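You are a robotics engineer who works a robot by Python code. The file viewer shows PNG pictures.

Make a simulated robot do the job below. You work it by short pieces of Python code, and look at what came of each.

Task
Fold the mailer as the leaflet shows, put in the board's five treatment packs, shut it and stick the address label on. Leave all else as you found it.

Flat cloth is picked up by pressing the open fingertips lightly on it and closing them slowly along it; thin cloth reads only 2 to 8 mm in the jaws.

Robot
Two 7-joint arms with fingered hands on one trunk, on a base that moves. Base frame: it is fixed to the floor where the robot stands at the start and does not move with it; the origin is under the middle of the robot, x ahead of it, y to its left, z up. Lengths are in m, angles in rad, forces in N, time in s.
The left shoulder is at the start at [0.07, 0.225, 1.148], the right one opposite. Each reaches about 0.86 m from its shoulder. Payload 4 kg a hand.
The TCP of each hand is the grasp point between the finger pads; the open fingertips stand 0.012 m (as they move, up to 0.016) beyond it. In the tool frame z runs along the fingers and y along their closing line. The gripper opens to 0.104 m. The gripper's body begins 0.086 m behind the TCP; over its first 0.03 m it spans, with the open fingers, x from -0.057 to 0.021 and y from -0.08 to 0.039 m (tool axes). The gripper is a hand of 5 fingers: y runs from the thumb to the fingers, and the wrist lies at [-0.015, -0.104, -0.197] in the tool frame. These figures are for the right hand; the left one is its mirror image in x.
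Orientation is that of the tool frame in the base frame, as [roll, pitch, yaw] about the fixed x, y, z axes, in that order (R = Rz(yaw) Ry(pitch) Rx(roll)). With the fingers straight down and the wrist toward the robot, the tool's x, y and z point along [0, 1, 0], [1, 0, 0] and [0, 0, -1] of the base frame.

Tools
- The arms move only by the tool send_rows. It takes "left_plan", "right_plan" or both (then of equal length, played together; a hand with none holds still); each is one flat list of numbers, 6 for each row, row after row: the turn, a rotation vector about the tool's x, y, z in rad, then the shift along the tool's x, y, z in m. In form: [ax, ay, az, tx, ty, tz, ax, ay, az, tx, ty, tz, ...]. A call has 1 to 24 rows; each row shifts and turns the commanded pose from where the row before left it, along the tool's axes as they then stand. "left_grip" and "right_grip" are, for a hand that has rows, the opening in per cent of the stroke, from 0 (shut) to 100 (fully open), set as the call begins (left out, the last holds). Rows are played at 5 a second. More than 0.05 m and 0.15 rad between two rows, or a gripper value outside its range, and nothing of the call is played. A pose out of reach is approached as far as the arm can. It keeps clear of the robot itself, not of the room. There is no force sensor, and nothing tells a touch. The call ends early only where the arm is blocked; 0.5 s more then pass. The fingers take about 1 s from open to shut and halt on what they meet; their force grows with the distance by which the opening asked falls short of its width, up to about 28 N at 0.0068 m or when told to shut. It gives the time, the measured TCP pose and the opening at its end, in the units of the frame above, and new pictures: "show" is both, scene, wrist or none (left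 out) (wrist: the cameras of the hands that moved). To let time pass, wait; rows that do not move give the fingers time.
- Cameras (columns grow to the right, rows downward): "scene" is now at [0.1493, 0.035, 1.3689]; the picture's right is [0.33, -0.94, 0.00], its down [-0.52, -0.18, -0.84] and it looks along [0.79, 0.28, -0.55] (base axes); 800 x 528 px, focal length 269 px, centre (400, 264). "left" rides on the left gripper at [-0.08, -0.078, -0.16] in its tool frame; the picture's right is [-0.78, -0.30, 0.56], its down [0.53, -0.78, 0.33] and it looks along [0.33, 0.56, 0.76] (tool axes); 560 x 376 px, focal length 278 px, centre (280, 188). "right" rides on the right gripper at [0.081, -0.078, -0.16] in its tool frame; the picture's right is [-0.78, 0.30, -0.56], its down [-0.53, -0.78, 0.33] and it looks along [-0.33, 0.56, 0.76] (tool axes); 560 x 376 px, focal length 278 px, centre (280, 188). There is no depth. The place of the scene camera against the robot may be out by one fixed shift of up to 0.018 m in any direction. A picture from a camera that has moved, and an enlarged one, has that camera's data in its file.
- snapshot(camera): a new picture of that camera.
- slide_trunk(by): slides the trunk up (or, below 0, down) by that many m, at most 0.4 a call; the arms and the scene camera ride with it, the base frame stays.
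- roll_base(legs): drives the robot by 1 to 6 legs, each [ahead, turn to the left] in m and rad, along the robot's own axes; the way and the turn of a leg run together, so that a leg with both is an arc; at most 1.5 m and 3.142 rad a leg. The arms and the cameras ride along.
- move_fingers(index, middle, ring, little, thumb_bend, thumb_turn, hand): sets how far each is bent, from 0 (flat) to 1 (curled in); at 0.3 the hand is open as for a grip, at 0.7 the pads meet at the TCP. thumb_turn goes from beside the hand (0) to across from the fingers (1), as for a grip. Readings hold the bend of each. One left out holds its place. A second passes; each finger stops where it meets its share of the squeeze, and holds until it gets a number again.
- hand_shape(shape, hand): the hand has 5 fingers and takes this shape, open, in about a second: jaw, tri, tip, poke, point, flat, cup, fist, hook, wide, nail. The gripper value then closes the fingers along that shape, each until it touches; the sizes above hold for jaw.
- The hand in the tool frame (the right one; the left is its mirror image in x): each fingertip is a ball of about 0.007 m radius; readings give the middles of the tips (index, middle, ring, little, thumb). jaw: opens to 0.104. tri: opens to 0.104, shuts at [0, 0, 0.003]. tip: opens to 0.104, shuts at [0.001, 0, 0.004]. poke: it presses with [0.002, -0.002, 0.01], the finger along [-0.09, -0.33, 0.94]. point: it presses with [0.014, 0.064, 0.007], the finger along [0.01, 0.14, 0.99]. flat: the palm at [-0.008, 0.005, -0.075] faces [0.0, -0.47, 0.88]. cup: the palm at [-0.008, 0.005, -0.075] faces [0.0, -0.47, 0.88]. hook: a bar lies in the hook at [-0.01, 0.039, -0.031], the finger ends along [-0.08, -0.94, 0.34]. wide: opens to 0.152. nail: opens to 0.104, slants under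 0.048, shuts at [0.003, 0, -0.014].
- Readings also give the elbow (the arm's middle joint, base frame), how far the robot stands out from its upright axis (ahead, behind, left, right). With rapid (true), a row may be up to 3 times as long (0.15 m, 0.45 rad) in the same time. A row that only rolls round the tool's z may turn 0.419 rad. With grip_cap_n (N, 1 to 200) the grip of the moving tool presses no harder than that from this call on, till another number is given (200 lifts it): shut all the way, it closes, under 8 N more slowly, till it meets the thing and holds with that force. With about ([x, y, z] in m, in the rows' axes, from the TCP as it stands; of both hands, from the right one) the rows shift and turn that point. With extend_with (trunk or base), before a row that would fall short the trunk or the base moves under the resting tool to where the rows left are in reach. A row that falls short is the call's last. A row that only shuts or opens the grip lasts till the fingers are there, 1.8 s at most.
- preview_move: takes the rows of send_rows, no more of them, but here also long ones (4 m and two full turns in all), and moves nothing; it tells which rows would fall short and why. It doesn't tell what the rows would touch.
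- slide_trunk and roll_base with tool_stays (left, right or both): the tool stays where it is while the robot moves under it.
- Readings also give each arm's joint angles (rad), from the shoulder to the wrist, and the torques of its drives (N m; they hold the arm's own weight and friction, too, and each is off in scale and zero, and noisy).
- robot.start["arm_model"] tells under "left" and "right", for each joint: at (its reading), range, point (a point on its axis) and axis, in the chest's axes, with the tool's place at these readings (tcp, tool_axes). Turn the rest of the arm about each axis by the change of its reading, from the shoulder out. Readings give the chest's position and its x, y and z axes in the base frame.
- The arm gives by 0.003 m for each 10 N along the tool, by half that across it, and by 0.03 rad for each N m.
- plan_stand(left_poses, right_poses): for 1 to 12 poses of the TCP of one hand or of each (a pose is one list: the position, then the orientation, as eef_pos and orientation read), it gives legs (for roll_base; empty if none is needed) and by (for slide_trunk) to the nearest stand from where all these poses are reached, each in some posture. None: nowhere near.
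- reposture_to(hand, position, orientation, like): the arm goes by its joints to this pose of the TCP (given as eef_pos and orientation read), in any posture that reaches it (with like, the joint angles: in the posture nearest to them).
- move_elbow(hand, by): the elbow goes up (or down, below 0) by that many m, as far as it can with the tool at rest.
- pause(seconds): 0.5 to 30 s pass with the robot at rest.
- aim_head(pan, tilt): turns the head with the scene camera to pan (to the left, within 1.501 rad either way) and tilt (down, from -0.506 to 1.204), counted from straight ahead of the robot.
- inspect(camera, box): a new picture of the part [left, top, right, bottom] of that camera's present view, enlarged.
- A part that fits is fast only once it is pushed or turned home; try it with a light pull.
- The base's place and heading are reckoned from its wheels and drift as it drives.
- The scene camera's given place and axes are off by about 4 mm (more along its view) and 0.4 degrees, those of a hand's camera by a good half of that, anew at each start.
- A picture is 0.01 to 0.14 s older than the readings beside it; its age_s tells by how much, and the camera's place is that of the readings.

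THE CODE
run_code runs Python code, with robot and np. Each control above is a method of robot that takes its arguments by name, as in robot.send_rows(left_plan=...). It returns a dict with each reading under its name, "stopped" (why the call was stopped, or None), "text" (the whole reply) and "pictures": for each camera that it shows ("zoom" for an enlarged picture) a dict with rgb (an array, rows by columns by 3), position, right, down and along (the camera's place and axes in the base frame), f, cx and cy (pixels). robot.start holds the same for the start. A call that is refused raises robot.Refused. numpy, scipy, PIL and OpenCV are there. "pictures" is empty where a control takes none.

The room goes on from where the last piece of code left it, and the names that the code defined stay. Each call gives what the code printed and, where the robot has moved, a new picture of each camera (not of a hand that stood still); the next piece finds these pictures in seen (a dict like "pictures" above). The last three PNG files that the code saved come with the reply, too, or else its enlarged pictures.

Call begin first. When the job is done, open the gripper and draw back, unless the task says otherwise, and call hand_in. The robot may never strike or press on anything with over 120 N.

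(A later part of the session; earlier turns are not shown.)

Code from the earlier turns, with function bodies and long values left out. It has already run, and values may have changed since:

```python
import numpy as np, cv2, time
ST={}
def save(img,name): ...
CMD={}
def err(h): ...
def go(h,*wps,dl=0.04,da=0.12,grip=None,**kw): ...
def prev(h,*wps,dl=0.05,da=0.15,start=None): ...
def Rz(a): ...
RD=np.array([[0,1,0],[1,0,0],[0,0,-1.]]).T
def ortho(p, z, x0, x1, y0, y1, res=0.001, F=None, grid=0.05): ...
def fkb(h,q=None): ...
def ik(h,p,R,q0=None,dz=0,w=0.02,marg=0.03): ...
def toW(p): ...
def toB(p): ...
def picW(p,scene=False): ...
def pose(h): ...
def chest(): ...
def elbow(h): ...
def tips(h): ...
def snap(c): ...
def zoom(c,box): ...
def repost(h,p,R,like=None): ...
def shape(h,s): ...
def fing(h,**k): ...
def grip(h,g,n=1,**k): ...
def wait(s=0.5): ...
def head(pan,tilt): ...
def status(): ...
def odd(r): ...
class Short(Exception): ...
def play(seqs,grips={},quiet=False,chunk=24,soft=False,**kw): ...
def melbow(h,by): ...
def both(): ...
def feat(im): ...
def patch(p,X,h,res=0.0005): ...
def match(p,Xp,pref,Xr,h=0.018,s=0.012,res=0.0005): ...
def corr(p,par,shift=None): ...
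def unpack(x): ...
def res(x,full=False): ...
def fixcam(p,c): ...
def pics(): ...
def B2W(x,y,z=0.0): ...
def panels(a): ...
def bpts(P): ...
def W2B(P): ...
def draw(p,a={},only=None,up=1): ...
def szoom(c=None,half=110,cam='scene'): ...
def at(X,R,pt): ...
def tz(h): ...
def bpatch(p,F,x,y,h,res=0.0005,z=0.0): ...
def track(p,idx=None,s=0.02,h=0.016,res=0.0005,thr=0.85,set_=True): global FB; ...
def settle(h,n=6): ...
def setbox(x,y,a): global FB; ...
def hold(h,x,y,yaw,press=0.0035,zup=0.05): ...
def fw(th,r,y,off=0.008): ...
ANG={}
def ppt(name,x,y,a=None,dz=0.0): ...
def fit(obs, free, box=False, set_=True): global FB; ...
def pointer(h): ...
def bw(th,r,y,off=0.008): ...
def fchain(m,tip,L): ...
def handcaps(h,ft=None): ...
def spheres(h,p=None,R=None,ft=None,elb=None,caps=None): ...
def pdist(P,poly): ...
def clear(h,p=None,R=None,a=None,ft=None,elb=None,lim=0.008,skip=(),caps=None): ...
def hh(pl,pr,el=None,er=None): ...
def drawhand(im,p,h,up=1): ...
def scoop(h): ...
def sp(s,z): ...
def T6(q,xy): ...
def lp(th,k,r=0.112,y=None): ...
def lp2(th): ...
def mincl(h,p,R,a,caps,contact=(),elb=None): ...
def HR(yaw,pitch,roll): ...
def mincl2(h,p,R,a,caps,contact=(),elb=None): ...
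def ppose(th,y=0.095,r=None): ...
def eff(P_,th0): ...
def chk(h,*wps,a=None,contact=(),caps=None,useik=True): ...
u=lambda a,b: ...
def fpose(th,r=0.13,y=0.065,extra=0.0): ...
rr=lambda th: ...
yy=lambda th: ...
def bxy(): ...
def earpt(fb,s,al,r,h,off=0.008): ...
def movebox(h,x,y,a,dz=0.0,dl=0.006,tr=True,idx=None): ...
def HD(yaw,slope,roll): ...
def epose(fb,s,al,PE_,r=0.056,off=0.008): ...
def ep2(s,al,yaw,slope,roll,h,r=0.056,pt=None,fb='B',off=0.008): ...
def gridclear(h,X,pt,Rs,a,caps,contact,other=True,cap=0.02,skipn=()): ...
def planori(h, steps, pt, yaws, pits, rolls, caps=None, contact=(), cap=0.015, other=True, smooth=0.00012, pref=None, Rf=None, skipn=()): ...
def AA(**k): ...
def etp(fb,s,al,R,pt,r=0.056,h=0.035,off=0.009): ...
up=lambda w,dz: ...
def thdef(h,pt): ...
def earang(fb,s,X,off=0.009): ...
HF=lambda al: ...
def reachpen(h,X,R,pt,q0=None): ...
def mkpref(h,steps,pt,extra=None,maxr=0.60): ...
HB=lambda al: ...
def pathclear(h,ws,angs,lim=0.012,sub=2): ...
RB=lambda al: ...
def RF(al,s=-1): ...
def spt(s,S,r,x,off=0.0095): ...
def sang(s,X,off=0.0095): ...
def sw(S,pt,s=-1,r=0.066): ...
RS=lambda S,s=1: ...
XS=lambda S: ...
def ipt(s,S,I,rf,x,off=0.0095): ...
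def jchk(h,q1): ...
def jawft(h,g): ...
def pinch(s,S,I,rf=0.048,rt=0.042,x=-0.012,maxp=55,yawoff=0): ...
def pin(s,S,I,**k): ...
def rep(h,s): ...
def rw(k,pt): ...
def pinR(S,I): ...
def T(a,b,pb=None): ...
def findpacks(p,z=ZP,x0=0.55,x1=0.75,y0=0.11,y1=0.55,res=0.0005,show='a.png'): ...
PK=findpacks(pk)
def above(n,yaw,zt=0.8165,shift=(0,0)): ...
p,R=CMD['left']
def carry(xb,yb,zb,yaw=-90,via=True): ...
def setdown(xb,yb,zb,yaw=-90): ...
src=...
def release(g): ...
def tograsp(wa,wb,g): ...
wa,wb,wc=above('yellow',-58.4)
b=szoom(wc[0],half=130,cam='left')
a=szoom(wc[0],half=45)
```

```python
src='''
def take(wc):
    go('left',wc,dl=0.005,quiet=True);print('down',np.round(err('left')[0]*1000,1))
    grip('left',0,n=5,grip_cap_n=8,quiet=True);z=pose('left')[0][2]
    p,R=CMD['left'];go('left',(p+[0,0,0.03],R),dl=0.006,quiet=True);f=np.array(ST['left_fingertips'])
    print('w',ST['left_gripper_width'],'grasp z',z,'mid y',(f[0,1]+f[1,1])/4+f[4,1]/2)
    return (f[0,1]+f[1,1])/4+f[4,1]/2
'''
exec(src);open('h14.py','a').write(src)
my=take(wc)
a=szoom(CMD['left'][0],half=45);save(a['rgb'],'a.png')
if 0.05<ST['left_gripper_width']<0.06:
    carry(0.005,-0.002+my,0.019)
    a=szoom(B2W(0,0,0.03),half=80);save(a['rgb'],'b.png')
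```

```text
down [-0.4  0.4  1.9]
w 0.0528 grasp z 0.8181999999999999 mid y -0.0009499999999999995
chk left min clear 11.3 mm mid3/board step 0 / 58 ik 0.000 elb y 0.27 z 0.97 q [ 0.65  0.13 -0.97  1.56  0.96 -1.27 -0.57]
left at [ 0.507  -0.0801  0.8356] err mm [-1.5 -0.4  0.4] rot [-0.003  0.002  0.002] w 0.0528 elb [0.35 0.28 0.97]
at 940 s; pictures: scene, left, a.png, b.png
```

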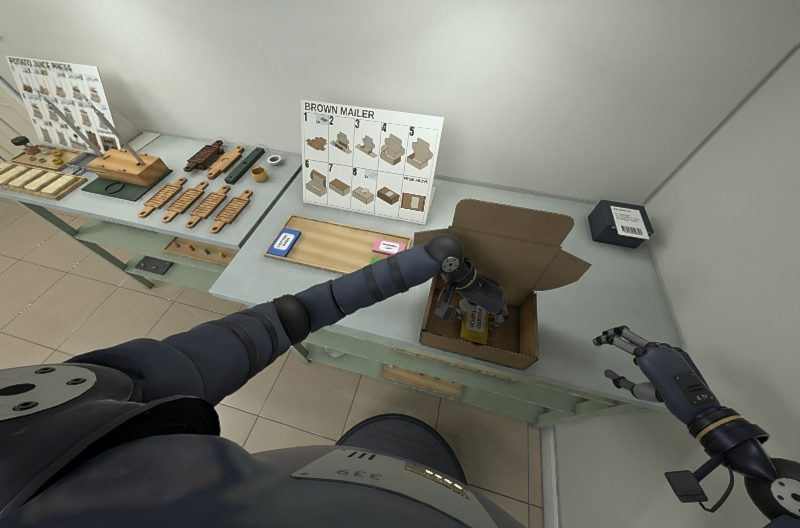

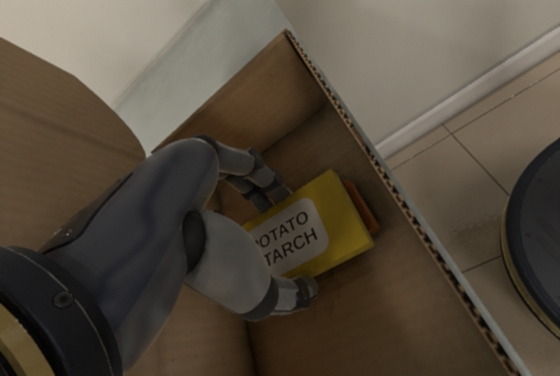

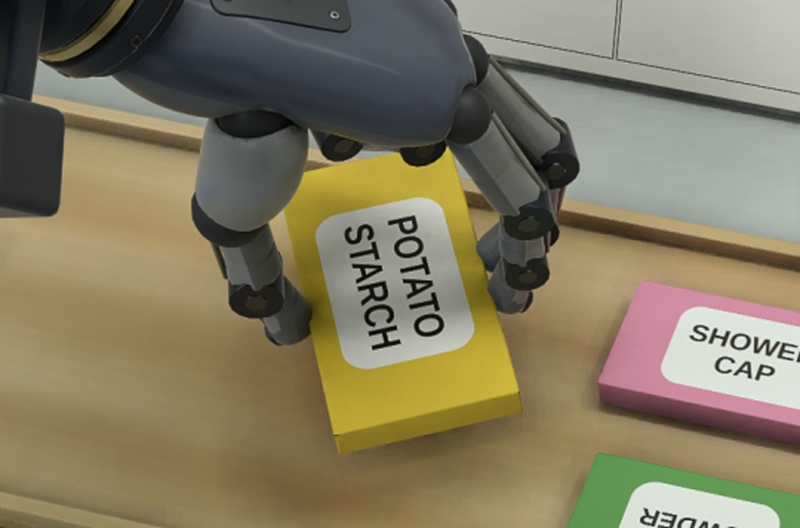

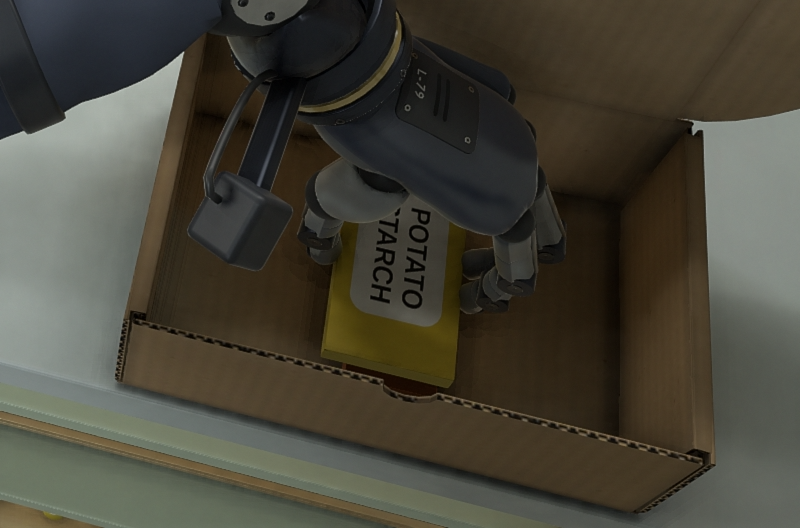

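```python
setdown(0.005,-0.002+my,0.019);release(66)
pk=szoom(np.array([0.63,0.44,0.815]),half=45);P2=findpacks(pk,z=0.8155,y0=0.38,y1=0.55,res=0.00025);PK.update({k:v for k,v in P2.items() if k=='blue'})
a=szoom(B2W(0,0,0.03),half=80);save(a['rgb'],'b.png')
```

```text
0.003 [-1.1  0.2 -0.4] 12.54
0.001 [-1.   0.4  1.2] 11.71
-0.001 [-0.3 -0.6  2.9] 10.16
blue [0.6187 0.4838] axis -0.9 L 0.0978 W 0.0543
at 947 s; pictures: scene, left, a.png, b.png
```

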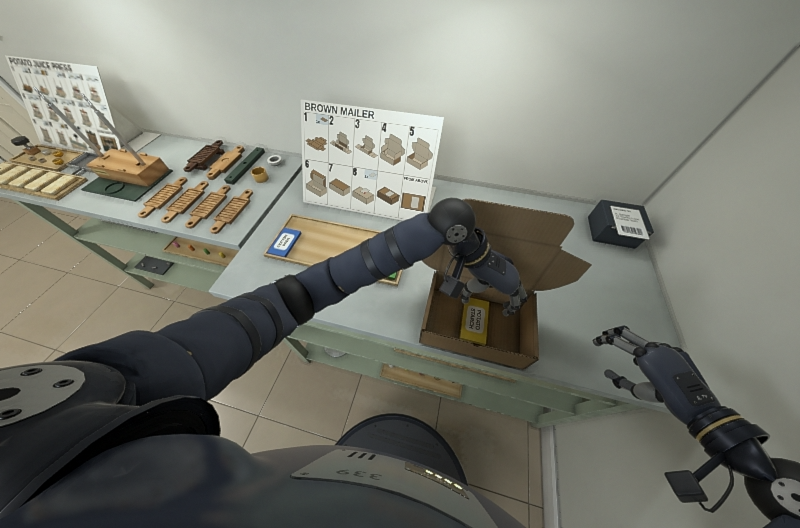

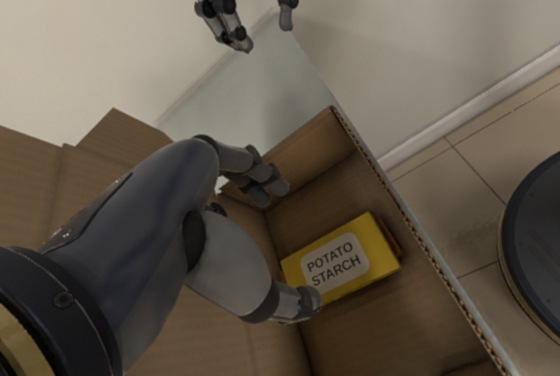

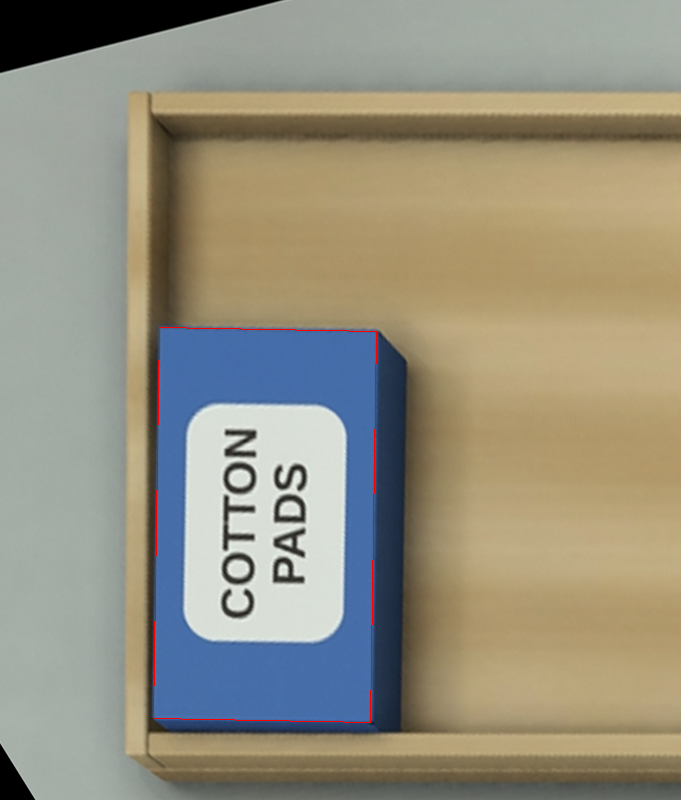

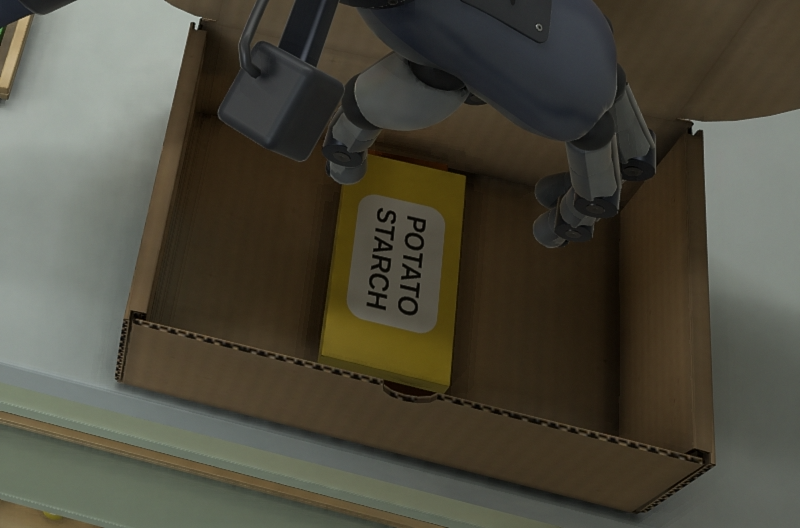

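```python
Rb=Rz(-90.9)@RD
wa=(np.array([0.620,0.474,0.875]),Rb);wb=(np.array([0.620,0.474,0.836]),Rb)
print(prev('left',(np.array([0.49,0.17,0.93]),Rb),wa,wb)['text'][-260:])
tograsp(wa,wb,82);settle('left');print(tips('left')[[0,1,4]])
b=szoom(np.array([0.61,0.50,0.815]),half=130,cam='left');save(cv2.resize(b['rgb'],None,fx=2,fy=2,interpolation=cv2.INTER_CUBIC),'b.png')
save(ortho(b,0.8155,0.55,0.68,0.42,0.55,res=0.0002,grid=0.01),'a.png')
```

```text
every row is in reach
left fingertips at the last pose, as now bent (base frame): [[0.575, 0.858, 0.832], [0.59, 0.868, 0.832], [0.58, 0.917, 0.892], [0.588, 0.924, 0.898], [0.54, 0.936, 0.833]]
chk left min clear 28.6 mm idx3/board step 51 / 52 ik 0.000 elb y 0.28 z 0.99 q [ 0.9   0.78 -0.52  0.73  1.5  -1.74 -1.82]
left at [0.6189 0.4761 0.8362] err mm [-1.1  2.1  0.2] rot [0.001 0.001 0.002] w 0.0853 elb [0.35 0.46 1.08]
[[0.6093 0.4265 0.8323]
 [0.627  0.4256 0.8319]
 [0.6199 0.5269 0.8346]]
at 952 s; pictures: scene, left, b.png, a.png
```

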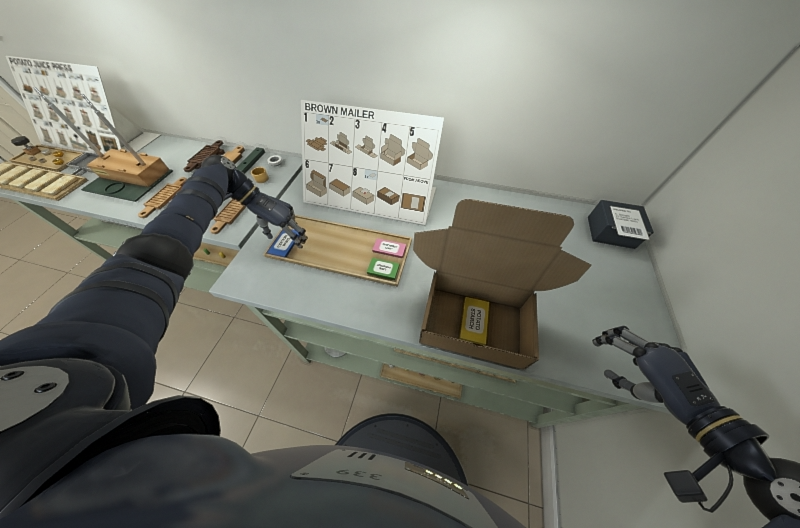

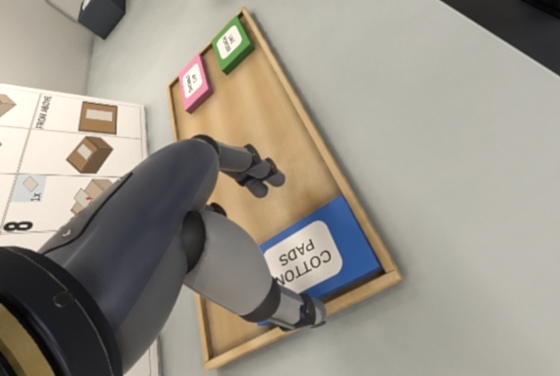

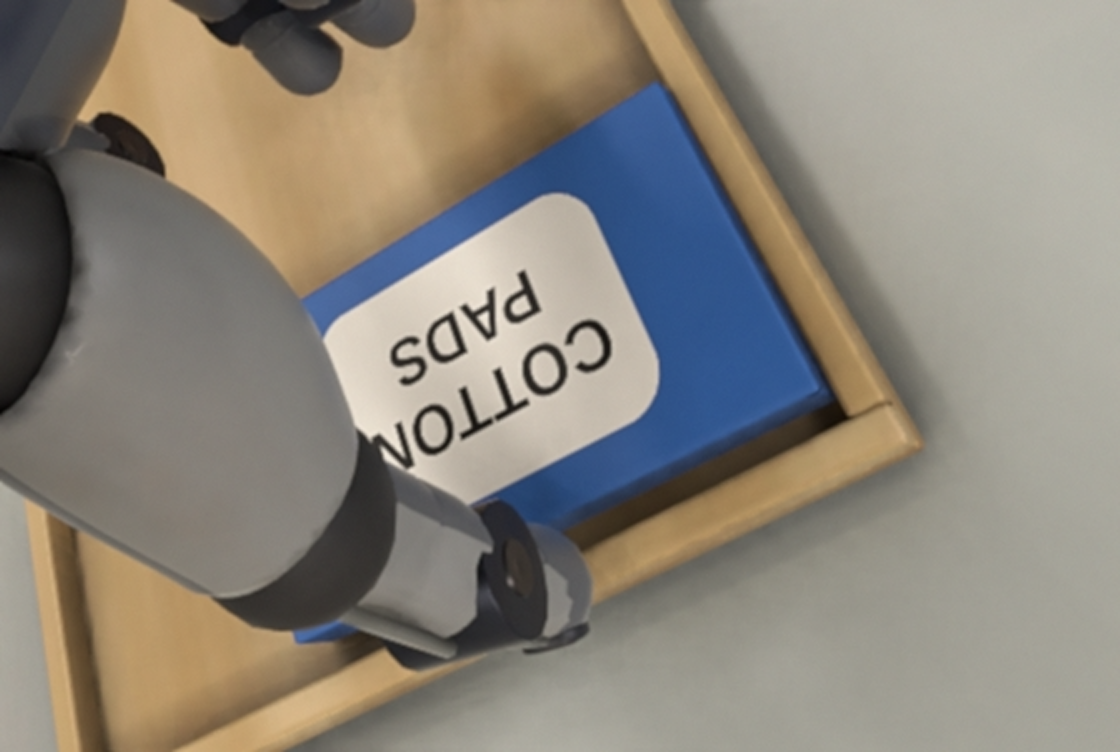

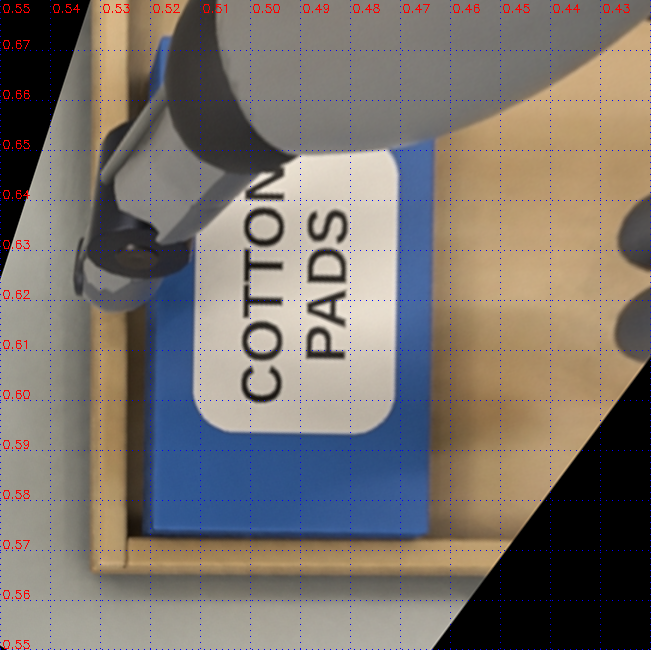

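```python
go('left',(np.array([0.6228,0.4745,0.8228]),Rb),dl=0.005);print(tips('left')[4])
go('left',(np.array([0.6228,0.4625,0.8222]),Rb),(np.array([0.6228,0.455,0.819]),Rb),(np.array([0.6228,0.445,0.8185]),Rb),dl=0.003);print(tips('left')[4])
b=szoom(np.array([0.61,0.48,0.815]),half=150,cam='left')
save(ortho(b,0.8165,0.55,0.68,0.39,0.55,res=0.0002,grid=0.01),'a.png')
```

```text
left at [0.6197 0.4757 0.8237] err mm [-3.1  1.2  0.9] rot [0.001 0.001 0.002] w 0.0853 elb [0.36 0.45 1.08]
[0.6206 0.5268 0.8218]
left at [0.6214 0.4452 0.8198] err mm [-1.4  0.2  1.3] rot [0.001 0.001 0.002] w 0.0853 elb [0.35 0.46 1.06]
[0.6224 0.495  0.8164]
at 956 s; pictures: scene, left, a.png
```

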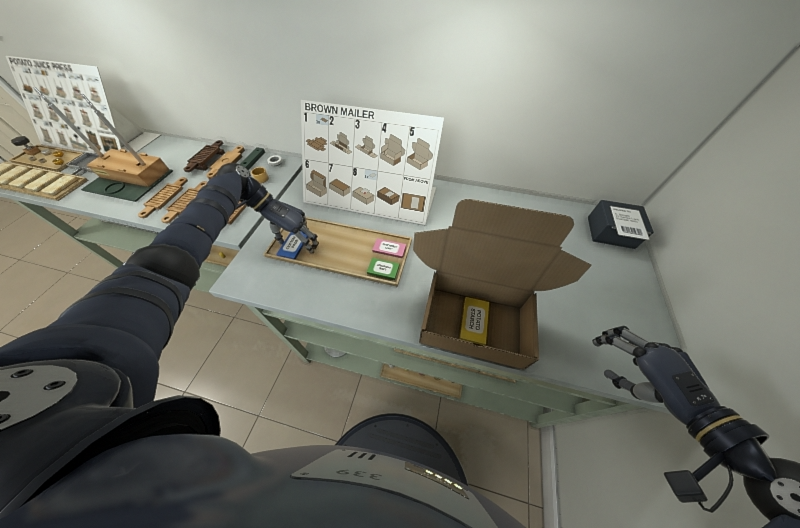

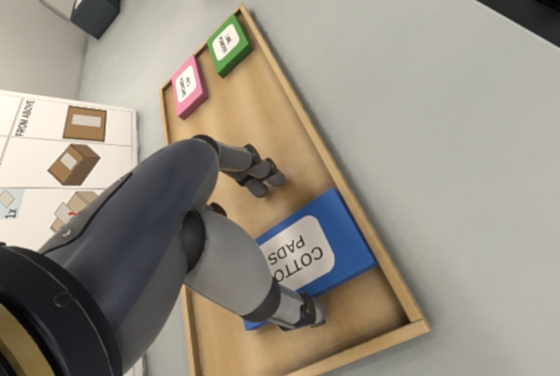

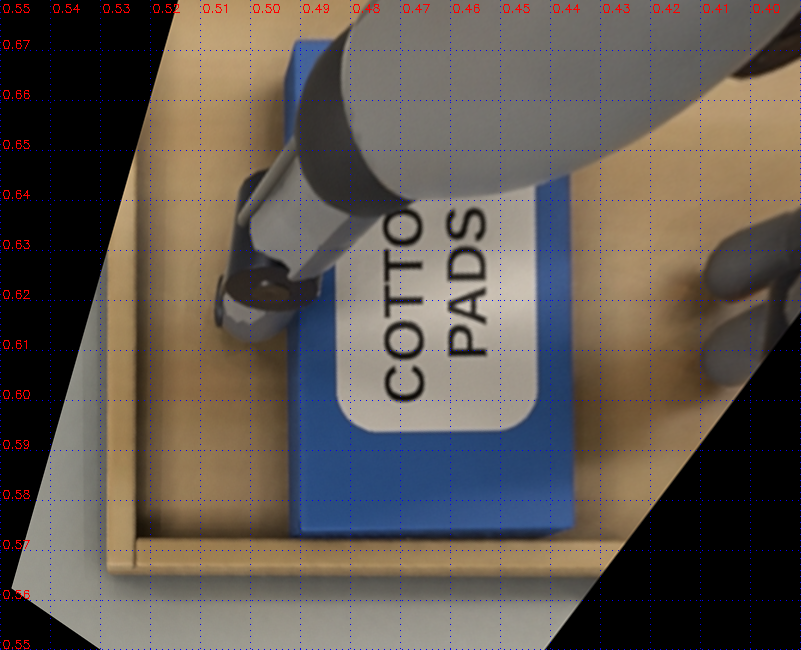

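```python
go('left',(np.array([0.6235,0.455,0.821]),Rb),dl=0.005,quiet=True)
go('left',(np.array([0.6235,0.4605,0.821]),Rb),dl=0.003,grip=68,quiet=True);settle('left')
my=take((np.array([0.6235,0.4605,0.8165]),Rb))
a=szoom(CMD['left'][0],half=45);save(a['rgb'],'a.png')
if 0.048<ST['left_gripper_width']<0.06:
    carry(0.006,-0.002+my,0.0305)
    a=szoom(B2W(0,0,0.03),half=80);save(a['rgb'],'b.png')
```

```text
down [-2.4  1.5  1.5]
w 0.0502 grasp z 0.8178999999999998 mid y -0.0023749999999999986
chk left min clear 12.0 mm th2/board step 0 / 65 ik 0.000 elb y 0.27 z 0.97 q [ 0.64  0.11 -0.94  1.58  0.94 -1.32 -0.57]
left at [ 0.5089 -0.0804  0.8451] err mm [-0.6  0.6 -1.6] rot [-0.003 -0.001  0.002] w 0.0498 elb [0.36 0.28 0.97]
at 969 s; pictures: scene, left, a.png, b.png
```

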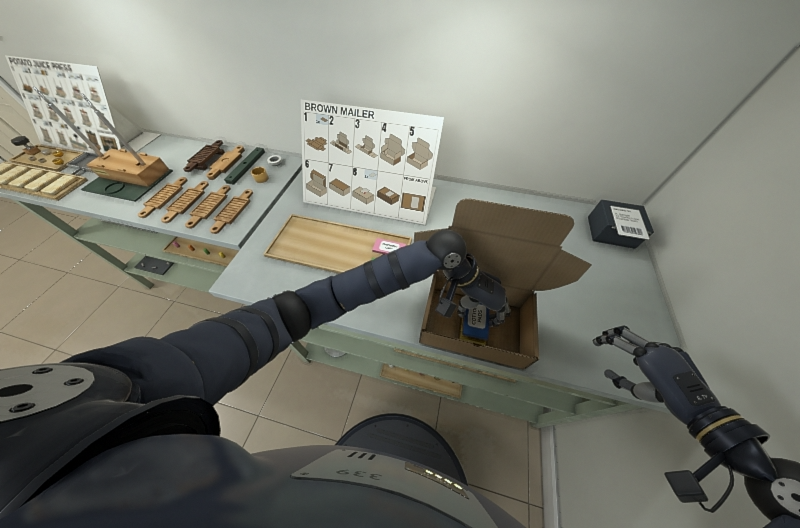

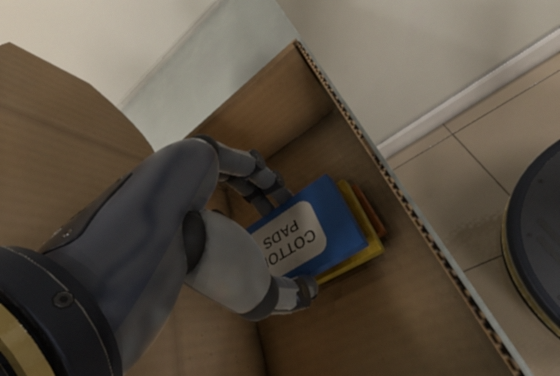

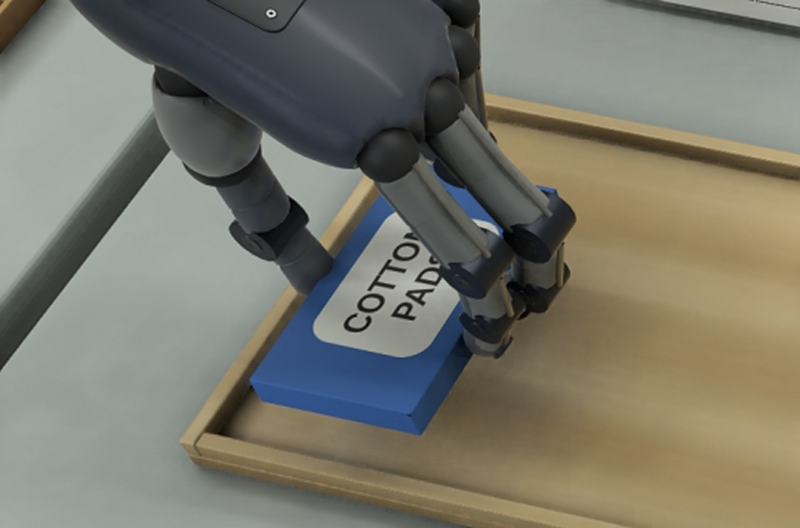

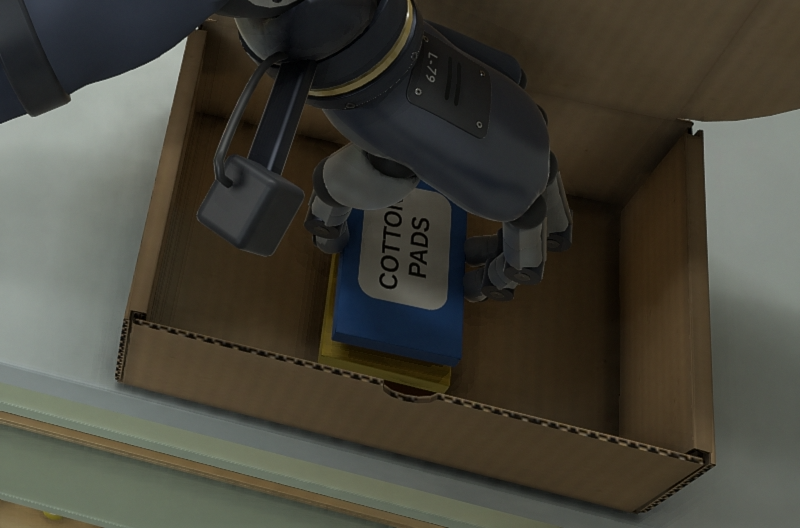

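```python
setdown(0.006,-0.002+my,0.0305);release(64)
R0=Rz(-0.6)@RD
wa=(np.array([0.678,0.225,0.875]),R0);wb=(np.array([0.678,0.211,0.834]),R0)
p,R=CMD['left'];w0=(np.array([0.49,0.17,0.93]),R);w1=(np.array([0.60,0.29,0.90]),Rz(-20)@RD)
print(prev('left',w0,w1,wa,wb)['text'][-260:])
if chk('left',w0,w1,wa,(np.array([0.678,0.211,0.85]),R0))>0.006:
    print(clear('left',*wb,lim=0.03,skip=('table',)))
    go('left',w0,w1,wa,grip=57,quiet=True);go('left',wb,dl=0.012);print(tips('left')[[0,1,4]])
    b=szoom(np.array([0.65,0.18,0.815]),half=130,cam='left')
    save(ortho(b,0.8165,0.55,0.73,0.12,0.25,res=0.00025,grid=0.01),'a.png')
```

```text
0.003 [-0.9  1.  -0.5] 12.35
0.001 [-0.3  0.1  0.3] 11.09
-0.001 [-0.2 -0.2  1.8] 10.71
-0.003 [-1.7 -0.3  3.5] 9.73
every row is in reach
left fingertips at the last pose, as now bent (base frame): [[0.786, 0.716, 0.83], [0.778, 0.732, 0.83], [0.728, 0.721, 0.889], [0.722, 0.73, 0.895], [0.71, 0.683, 0.831]]
chk left min clear 3.2 mm idx3/board step 46 / 47 ik 0.000 elb y 0.28 z 0.97 q [ 0.52  0.4  -0.52  1.64  0.29 -1.32  0.51]
at 977 s; pictures: scene, left
```

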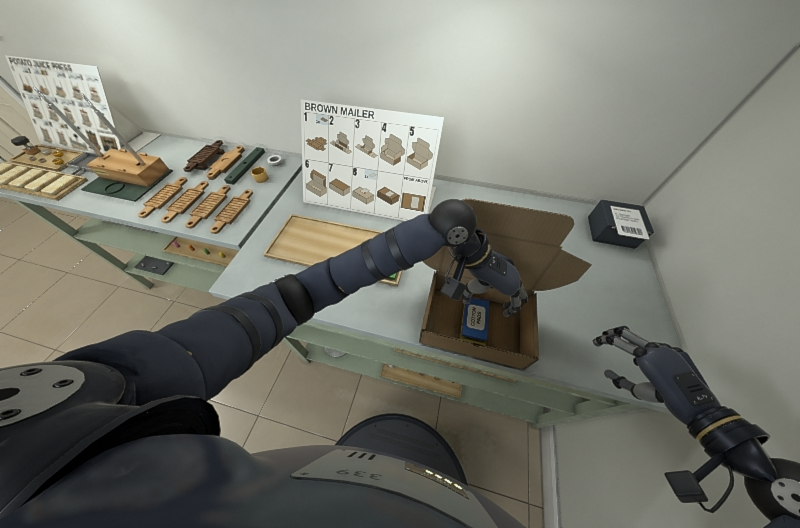

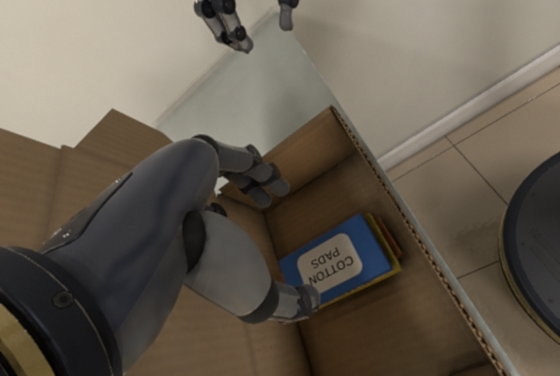

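```python
cl=clear('left',*wb,lim=0.04,skip=('table',));print(cl)
if chk('left',w0,w1,wa)>0.01 and min(list(cl.values())+[40])>6:
    go('left',w0,w1,wa,grip=57,quiet=True);go('left',wb,dl=0.012);print(tips('left')[[0,1,4]])
    b=szoom(np.array([0.65,0.18,0.815]),half=130,cam='left')
    save(ortho(b,0.8165,0.55,0.73,0.12,0.25,res=0.00025,grid=0.01),'a.png')
```

```text
{'cam/Wl': 11, 'cama/Wl': 28}
chk left min clear 28.2 mm idx3/board step 43 / 44 ik 0.000 elb y 0.28 z 0.97 q [ 0.54  0.44 -0.49  1.68  0.34 -1.37  0.49]
left at [0.6757 0.2119 0.8341] err mm [-2.3  0.9  0.1] rot [0.    0.    0.004] w 0.0591 elb [0.3  0.37 0.96]
[[0.712  0.2032 0.8295]
 [0.7124 0.22   0.8292]
 [0.6378 0.2122 0.8317]]
at 983 s; pictures: scene, left, a.png
```

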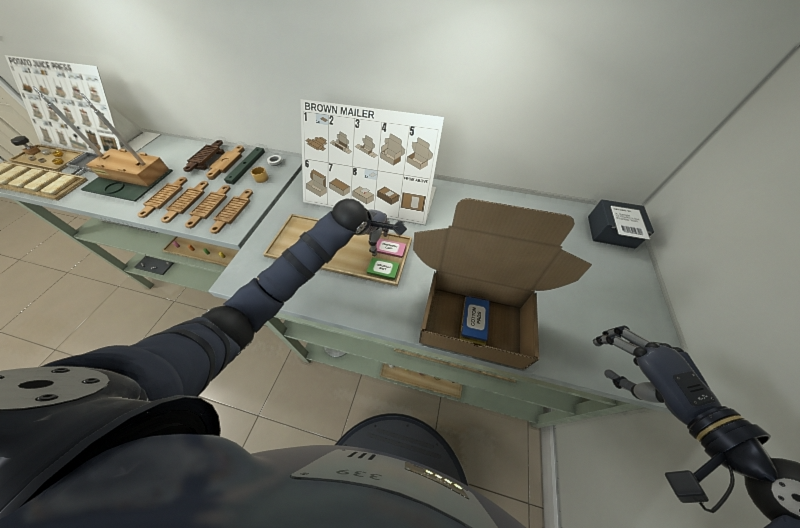

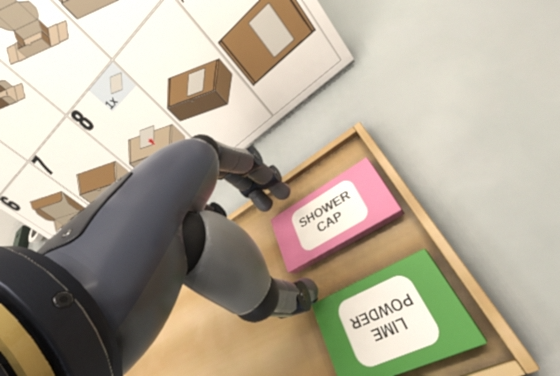

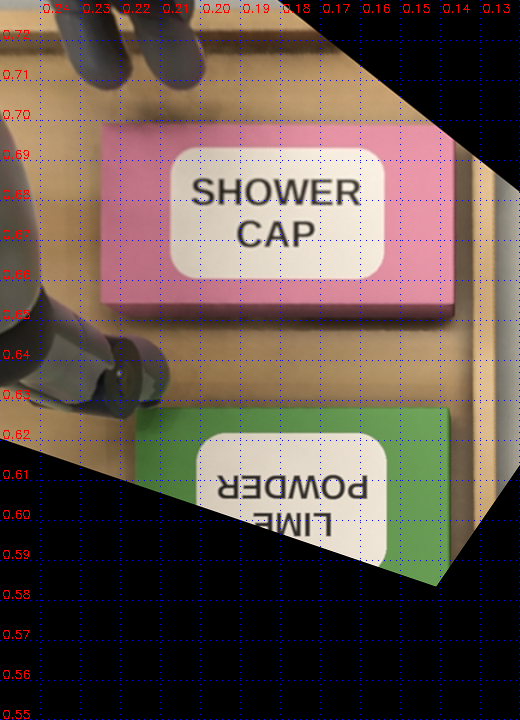

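```python
go('left',(np.array([0.679,0.2085,0.8163]),R0),dl=0.005,quiet=True);print(err('left')[0])
grip('left',0,n=5,grip_cap_n=8);y0_=pose('left')[0][1]
go('left',(np.array([0.678,0.2105,0.8215]),R0),dl=0.003,quiet=True)
go('left',(np.array([0.665,0.31,0.8215]),R0),dl=0.012,quiet=True);go('left',(np.array([0.665,0.31,0.8175]),R0),dl=0.003)
y1_=pose('left')[0][1]
grip('left',57,n=4,quiet=True);settle('left')
yc=0.181+y1_-y0_
go('left',(np.array([0.665,0.31,0.83]),R0),(np.array([0.665,yc,0.83]),R0),dl=0.012)
b=szoom(np.array([0.65,0.26,0.815]),half=150,cam='left')
save(ortho(b,0.8165,0.55,0.73,0.12,0.35,res=0.00025,grid=0.01),'a.png')
```

```text
[-0.0026  0.0006  0.0014]
left at [0.6757 0.2093 0.8177] err mm [-3.3  0.8  1.4] rot [0.    0.002 0.004] w 0.0419 elb [0.3  0.37 0.96]
left at [0.6626 0.3095 0.8183] err mm [-2.4 -0.5  0.8] rot [0.    0.    0.004] w 0.0407 elb [0.27 0.43 0.98]
left at [0.6615 0.2814 0.8304] err mm [-3.5  0.1  0.4] rot [0.    0.    0.004] w 0.0586 elb [0.28 0.42 0.97]
at 993 s; pictures: scene, left, a.png
```

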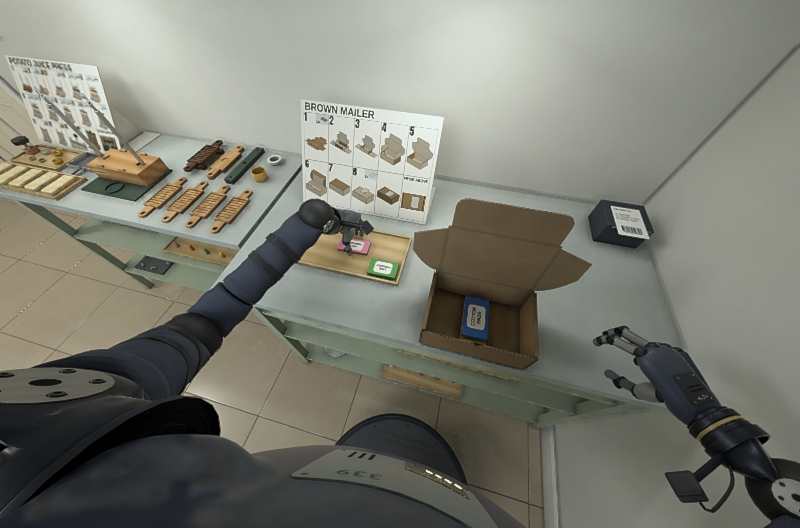

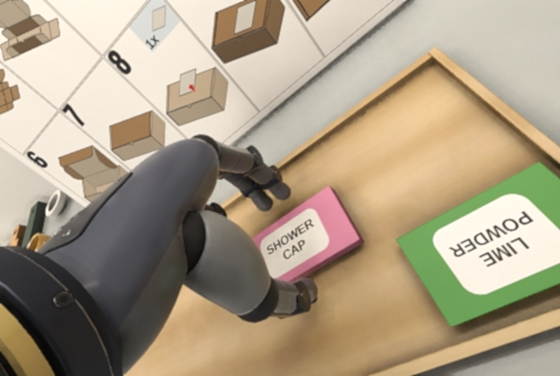

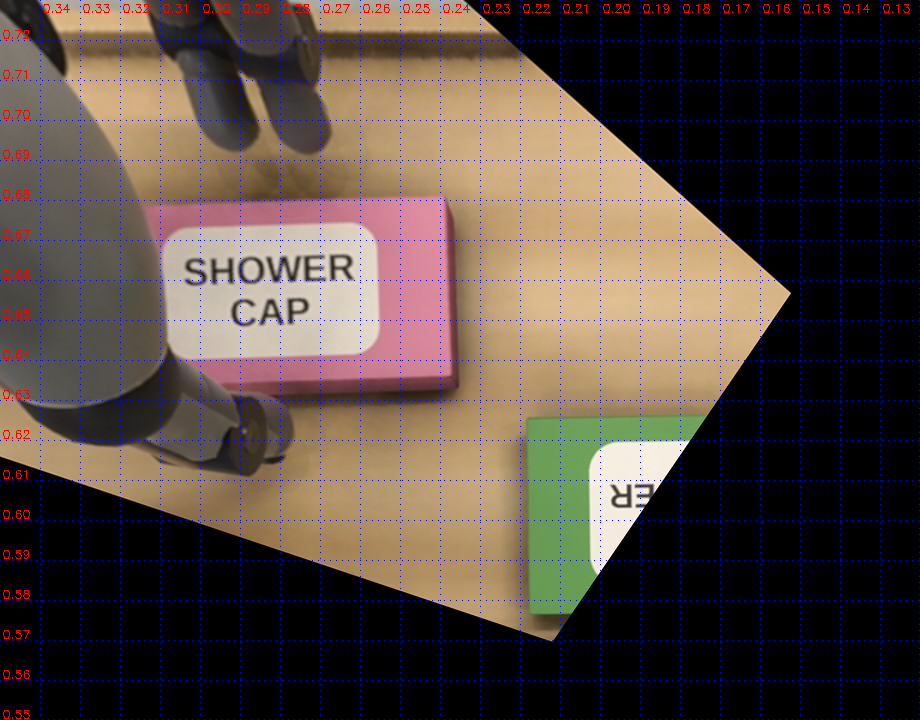

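```python
my=take((np.array([0.6615,0.2815,0.8163]),Rz(0.5)@RD))
if 0.038<ST['left_gripper_width']<0.048:
    p,R=CMD['left'];go('left',(np.array([0.62,0.30,0.90]),R),(np.array([0.54,0.28,0.925]),Rz(-60)@RD),quiet=True)
    carry(0.006,-0.002+my,0.0415)
    a=szoom(B2W(0,0,0.03),half=80);save(a['rgb'],'b.png')
```

```text
down [-1.8 -0.7  0.7]
w 0.0394 grasp z 0.8185999999999999 mid y -0.0027749999999999997
chk left min clear 23.7 mm palm/L step 41 / 42 ik 0.000 elb y 0.27 z 0.98 q [ 0.68  0.12 -0.96  1.59  0.97 -1.32 -0.54]
left at [ 0.5073 -0.081   0.8563] err mm [-2.2  0.5 -1.4] rot [ 0.003 -0.001  0.002] w 0.0388 elb [0.36 0.28 0.98]
at 1005 s; pictures: scene, left, b.png
```

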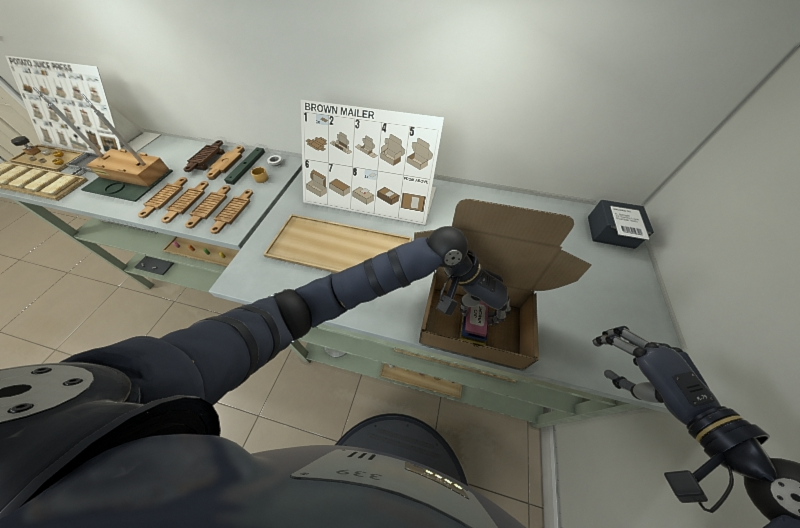

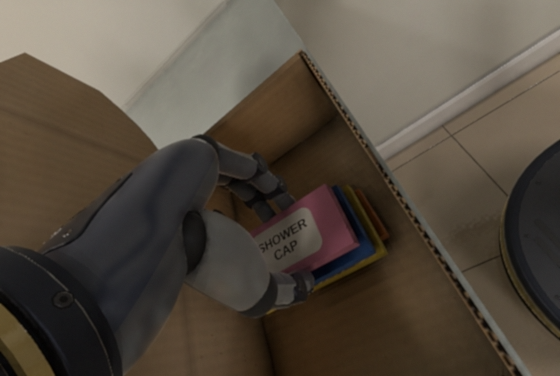

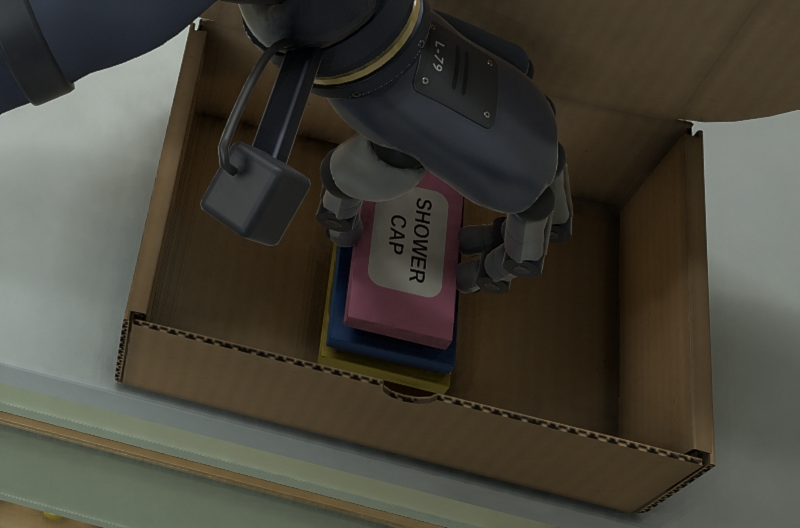

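```python
setdown(0.007,-0.002+my,0.0415);release(54)
R0=RD.copy()
wa=(np.array([0.611,0.20,0.875]),R0);wb=(np.array([0.611,0.180,0.836]),R0)
p,R=CMD['left'];w0=(np.array([0.49,0.17,0.93]),R);w1=(np.array([0.58,0.26,0.90]),Rz(-20)@RD)
cl=clear('left',*wb,lim=0.04,skip=('table',));print(cl)
if chk('left',w0,w1,wa)>0.01 and min(list(cl.values())+[40])>6:
    go('left',w0,w1,wa,grip=70,quiet=True);go('left',wb,dl=0.012);print(tips('left')[[0,1,4]])
    b=szoom(np.array([0.59,0.17,0.815]),half=130,cam='left')
    save(ortho(b,0.815,0.54,0.68,0.11,0.25,res=0.00025,grid=0.01),'a.png')
```

```text
0.003 [-2.7 -0.3 -0.9] 12.89
0.001 [-2.6 -0.5  0.6] 11.96
-0.001 [-2.1  1.   2.3] 10.29
{'cam/Wl': 29}
chk left min clear 28.3 mm mid3/board step 40 / 41 ik 0.000 elb y 0.28 z 0.95 q [ 0.39  0.44 -0.5   1.93  0.24 -1.49  0.59]
left at [0.6076 0.1799 0.8342] err mm [-3.4 -0.1 -1.8] rot [ 0.001  0.001 -0.001] w 0.0716 elb [0.27 0.37 0.95]
[[0.6509 0.1722 0.8303]
 [0.6515 0.1892 0.8297]
 [0.5635 0.1799 0.8308]]
at 1018 s; pictures: scene, left, a.png
```

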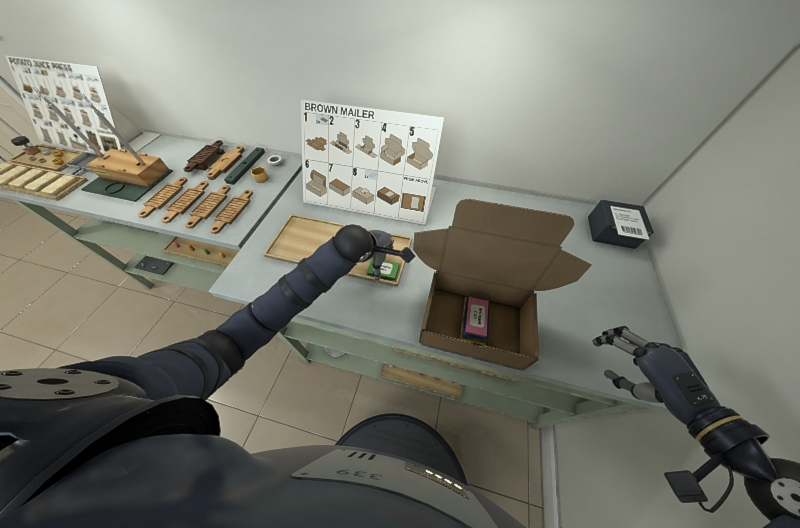

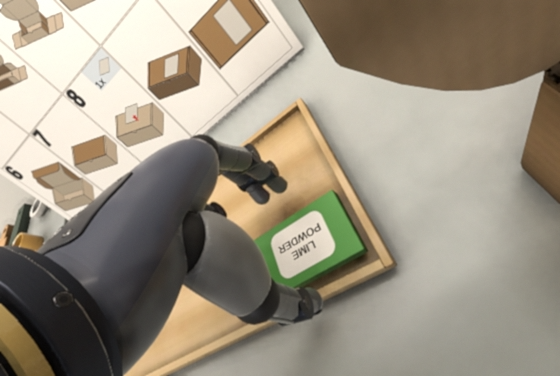

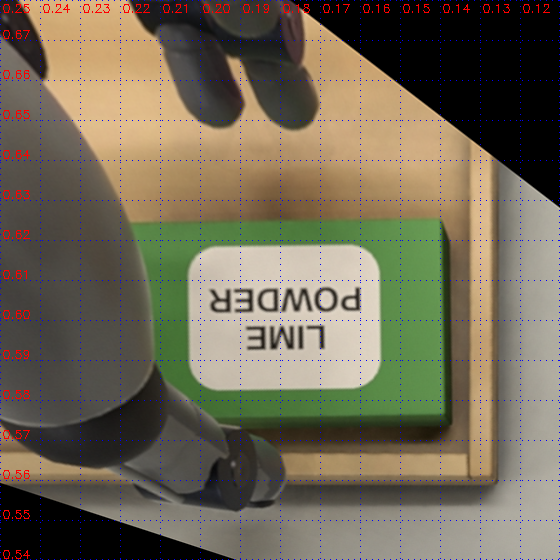

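```python
go('left',(np.array([0.6145,0.179,0.8258]),R0),dl=0.005);print(tips('left')[4])
go('left',(np.array([0.620,0.179,0.8245]),R0),(np.array([0.627,0.179,0.820]),R0),(np.array([0.645,0.179,0.8195]),R0),dl=0.003);th=tips('left')[4];print(th)
xc=th[0]+0.007+0.024
go('left',(np.array([xc+0.003+0.002,0.179,0.821]),R0),dl=0.004,quiet=True);grip('left',62,n=2,quiet=True)
b=szoom(np.array([0.62,0.18,0.815]),half=130,cam='left')
save(ortho(b,0.8165,0.54,0.70,0.11,0.25,res=0.00025,grid=0.01),'a.png');print(xc,tips('left')[[0,1,4]],clear('left',lim=0.03,skip=('table',)))
```

```text
left at [0.6107 0.1803 0.826 ] err mm [-3.8  1.3  0.2] rot [ 0.001  0.001 -0.001] w 0.0716 elb [0.27 0.37 0.95]
[0.5666 0.1802 0.8226]
left at [0.6418 0.1794 0.8186] err mm [-3.2  0.4 -0.9] rot [ 0.001  0.001 -0.001] w 0.0716 elb [0.29 0.36 0.95]
[0.5977 0.1793 0.8152]
0.6286990608666537 [[0.6703 0.1712 0.8172]
 [0.6713 0.1887 0.8171]
 [0.5919 0.1791 0.8184]] {'cam/Wl': 8, 'cama/Wl': 26}
at 1023 s; pictures: scene, left, a.png
```

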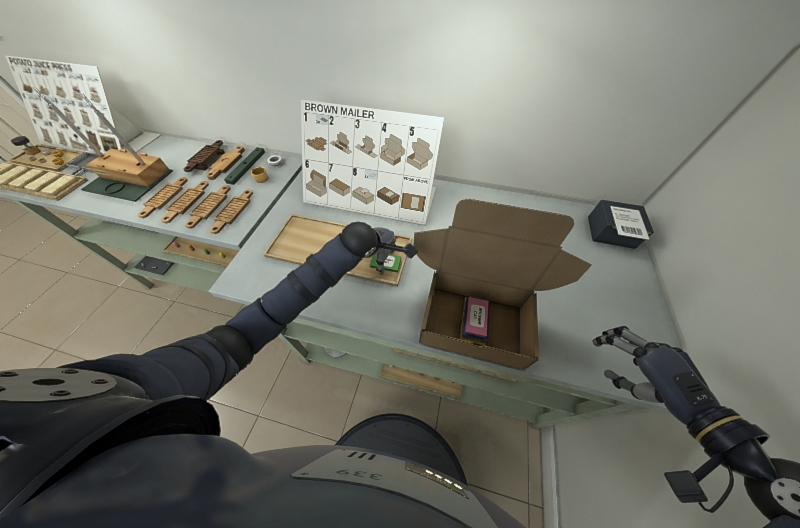

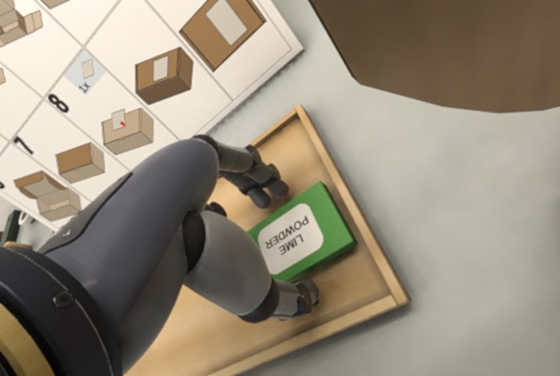

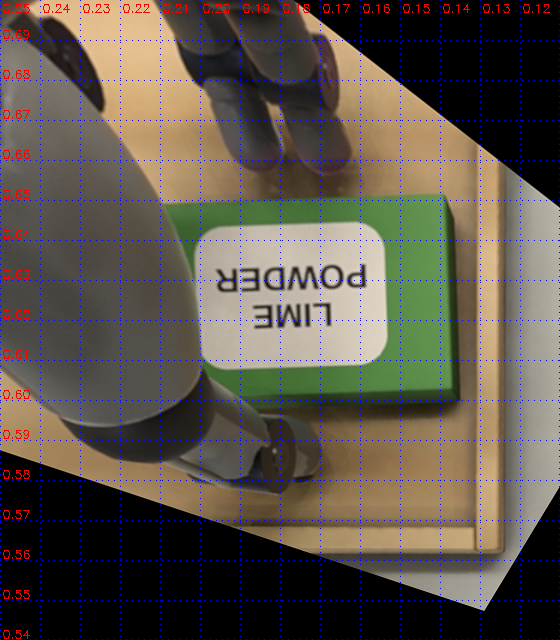

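```python
my=take((np.array([0.6305,0.178,0.8168]),Rz(1.5)@RD))
if 0.04<ST['left_gripper_width']<0.052:
    p,R=CMD['left'];go('left',(np.array([0.59,0.23,0.87]),R),(np.array([0.53,0.25,0.925]),Rz(-55)@RD),quiet=True)
    carry(0.007,-0.002+my,0.052)
    a=szoom(B2W(0,0,0.03),half=80);save(draw(a,ANG,up=1.5),'b.png')
```

```text
down [-2.7  1.3  0.1]
w 0.0438 grasp z 0.8168999999999998 mid y -0.0009750000000000002
chk left min clear 23.2 mm palm/L step 38 / 39 ik 0.000 elb y 0.27 z 0.98 q [ 0.7   0.13 -0.96  1.62  0.98 -1.33 -0.51]
left at [ 0.507  -0.0804  0.8663] err mm [-3.5 -0.7 -1.9] rot [-0.003 -0.002  0.001] w 0.0443 elb [0.36 0.28 0.98]
at 1035 s; pictures: scene, left, b.png
```

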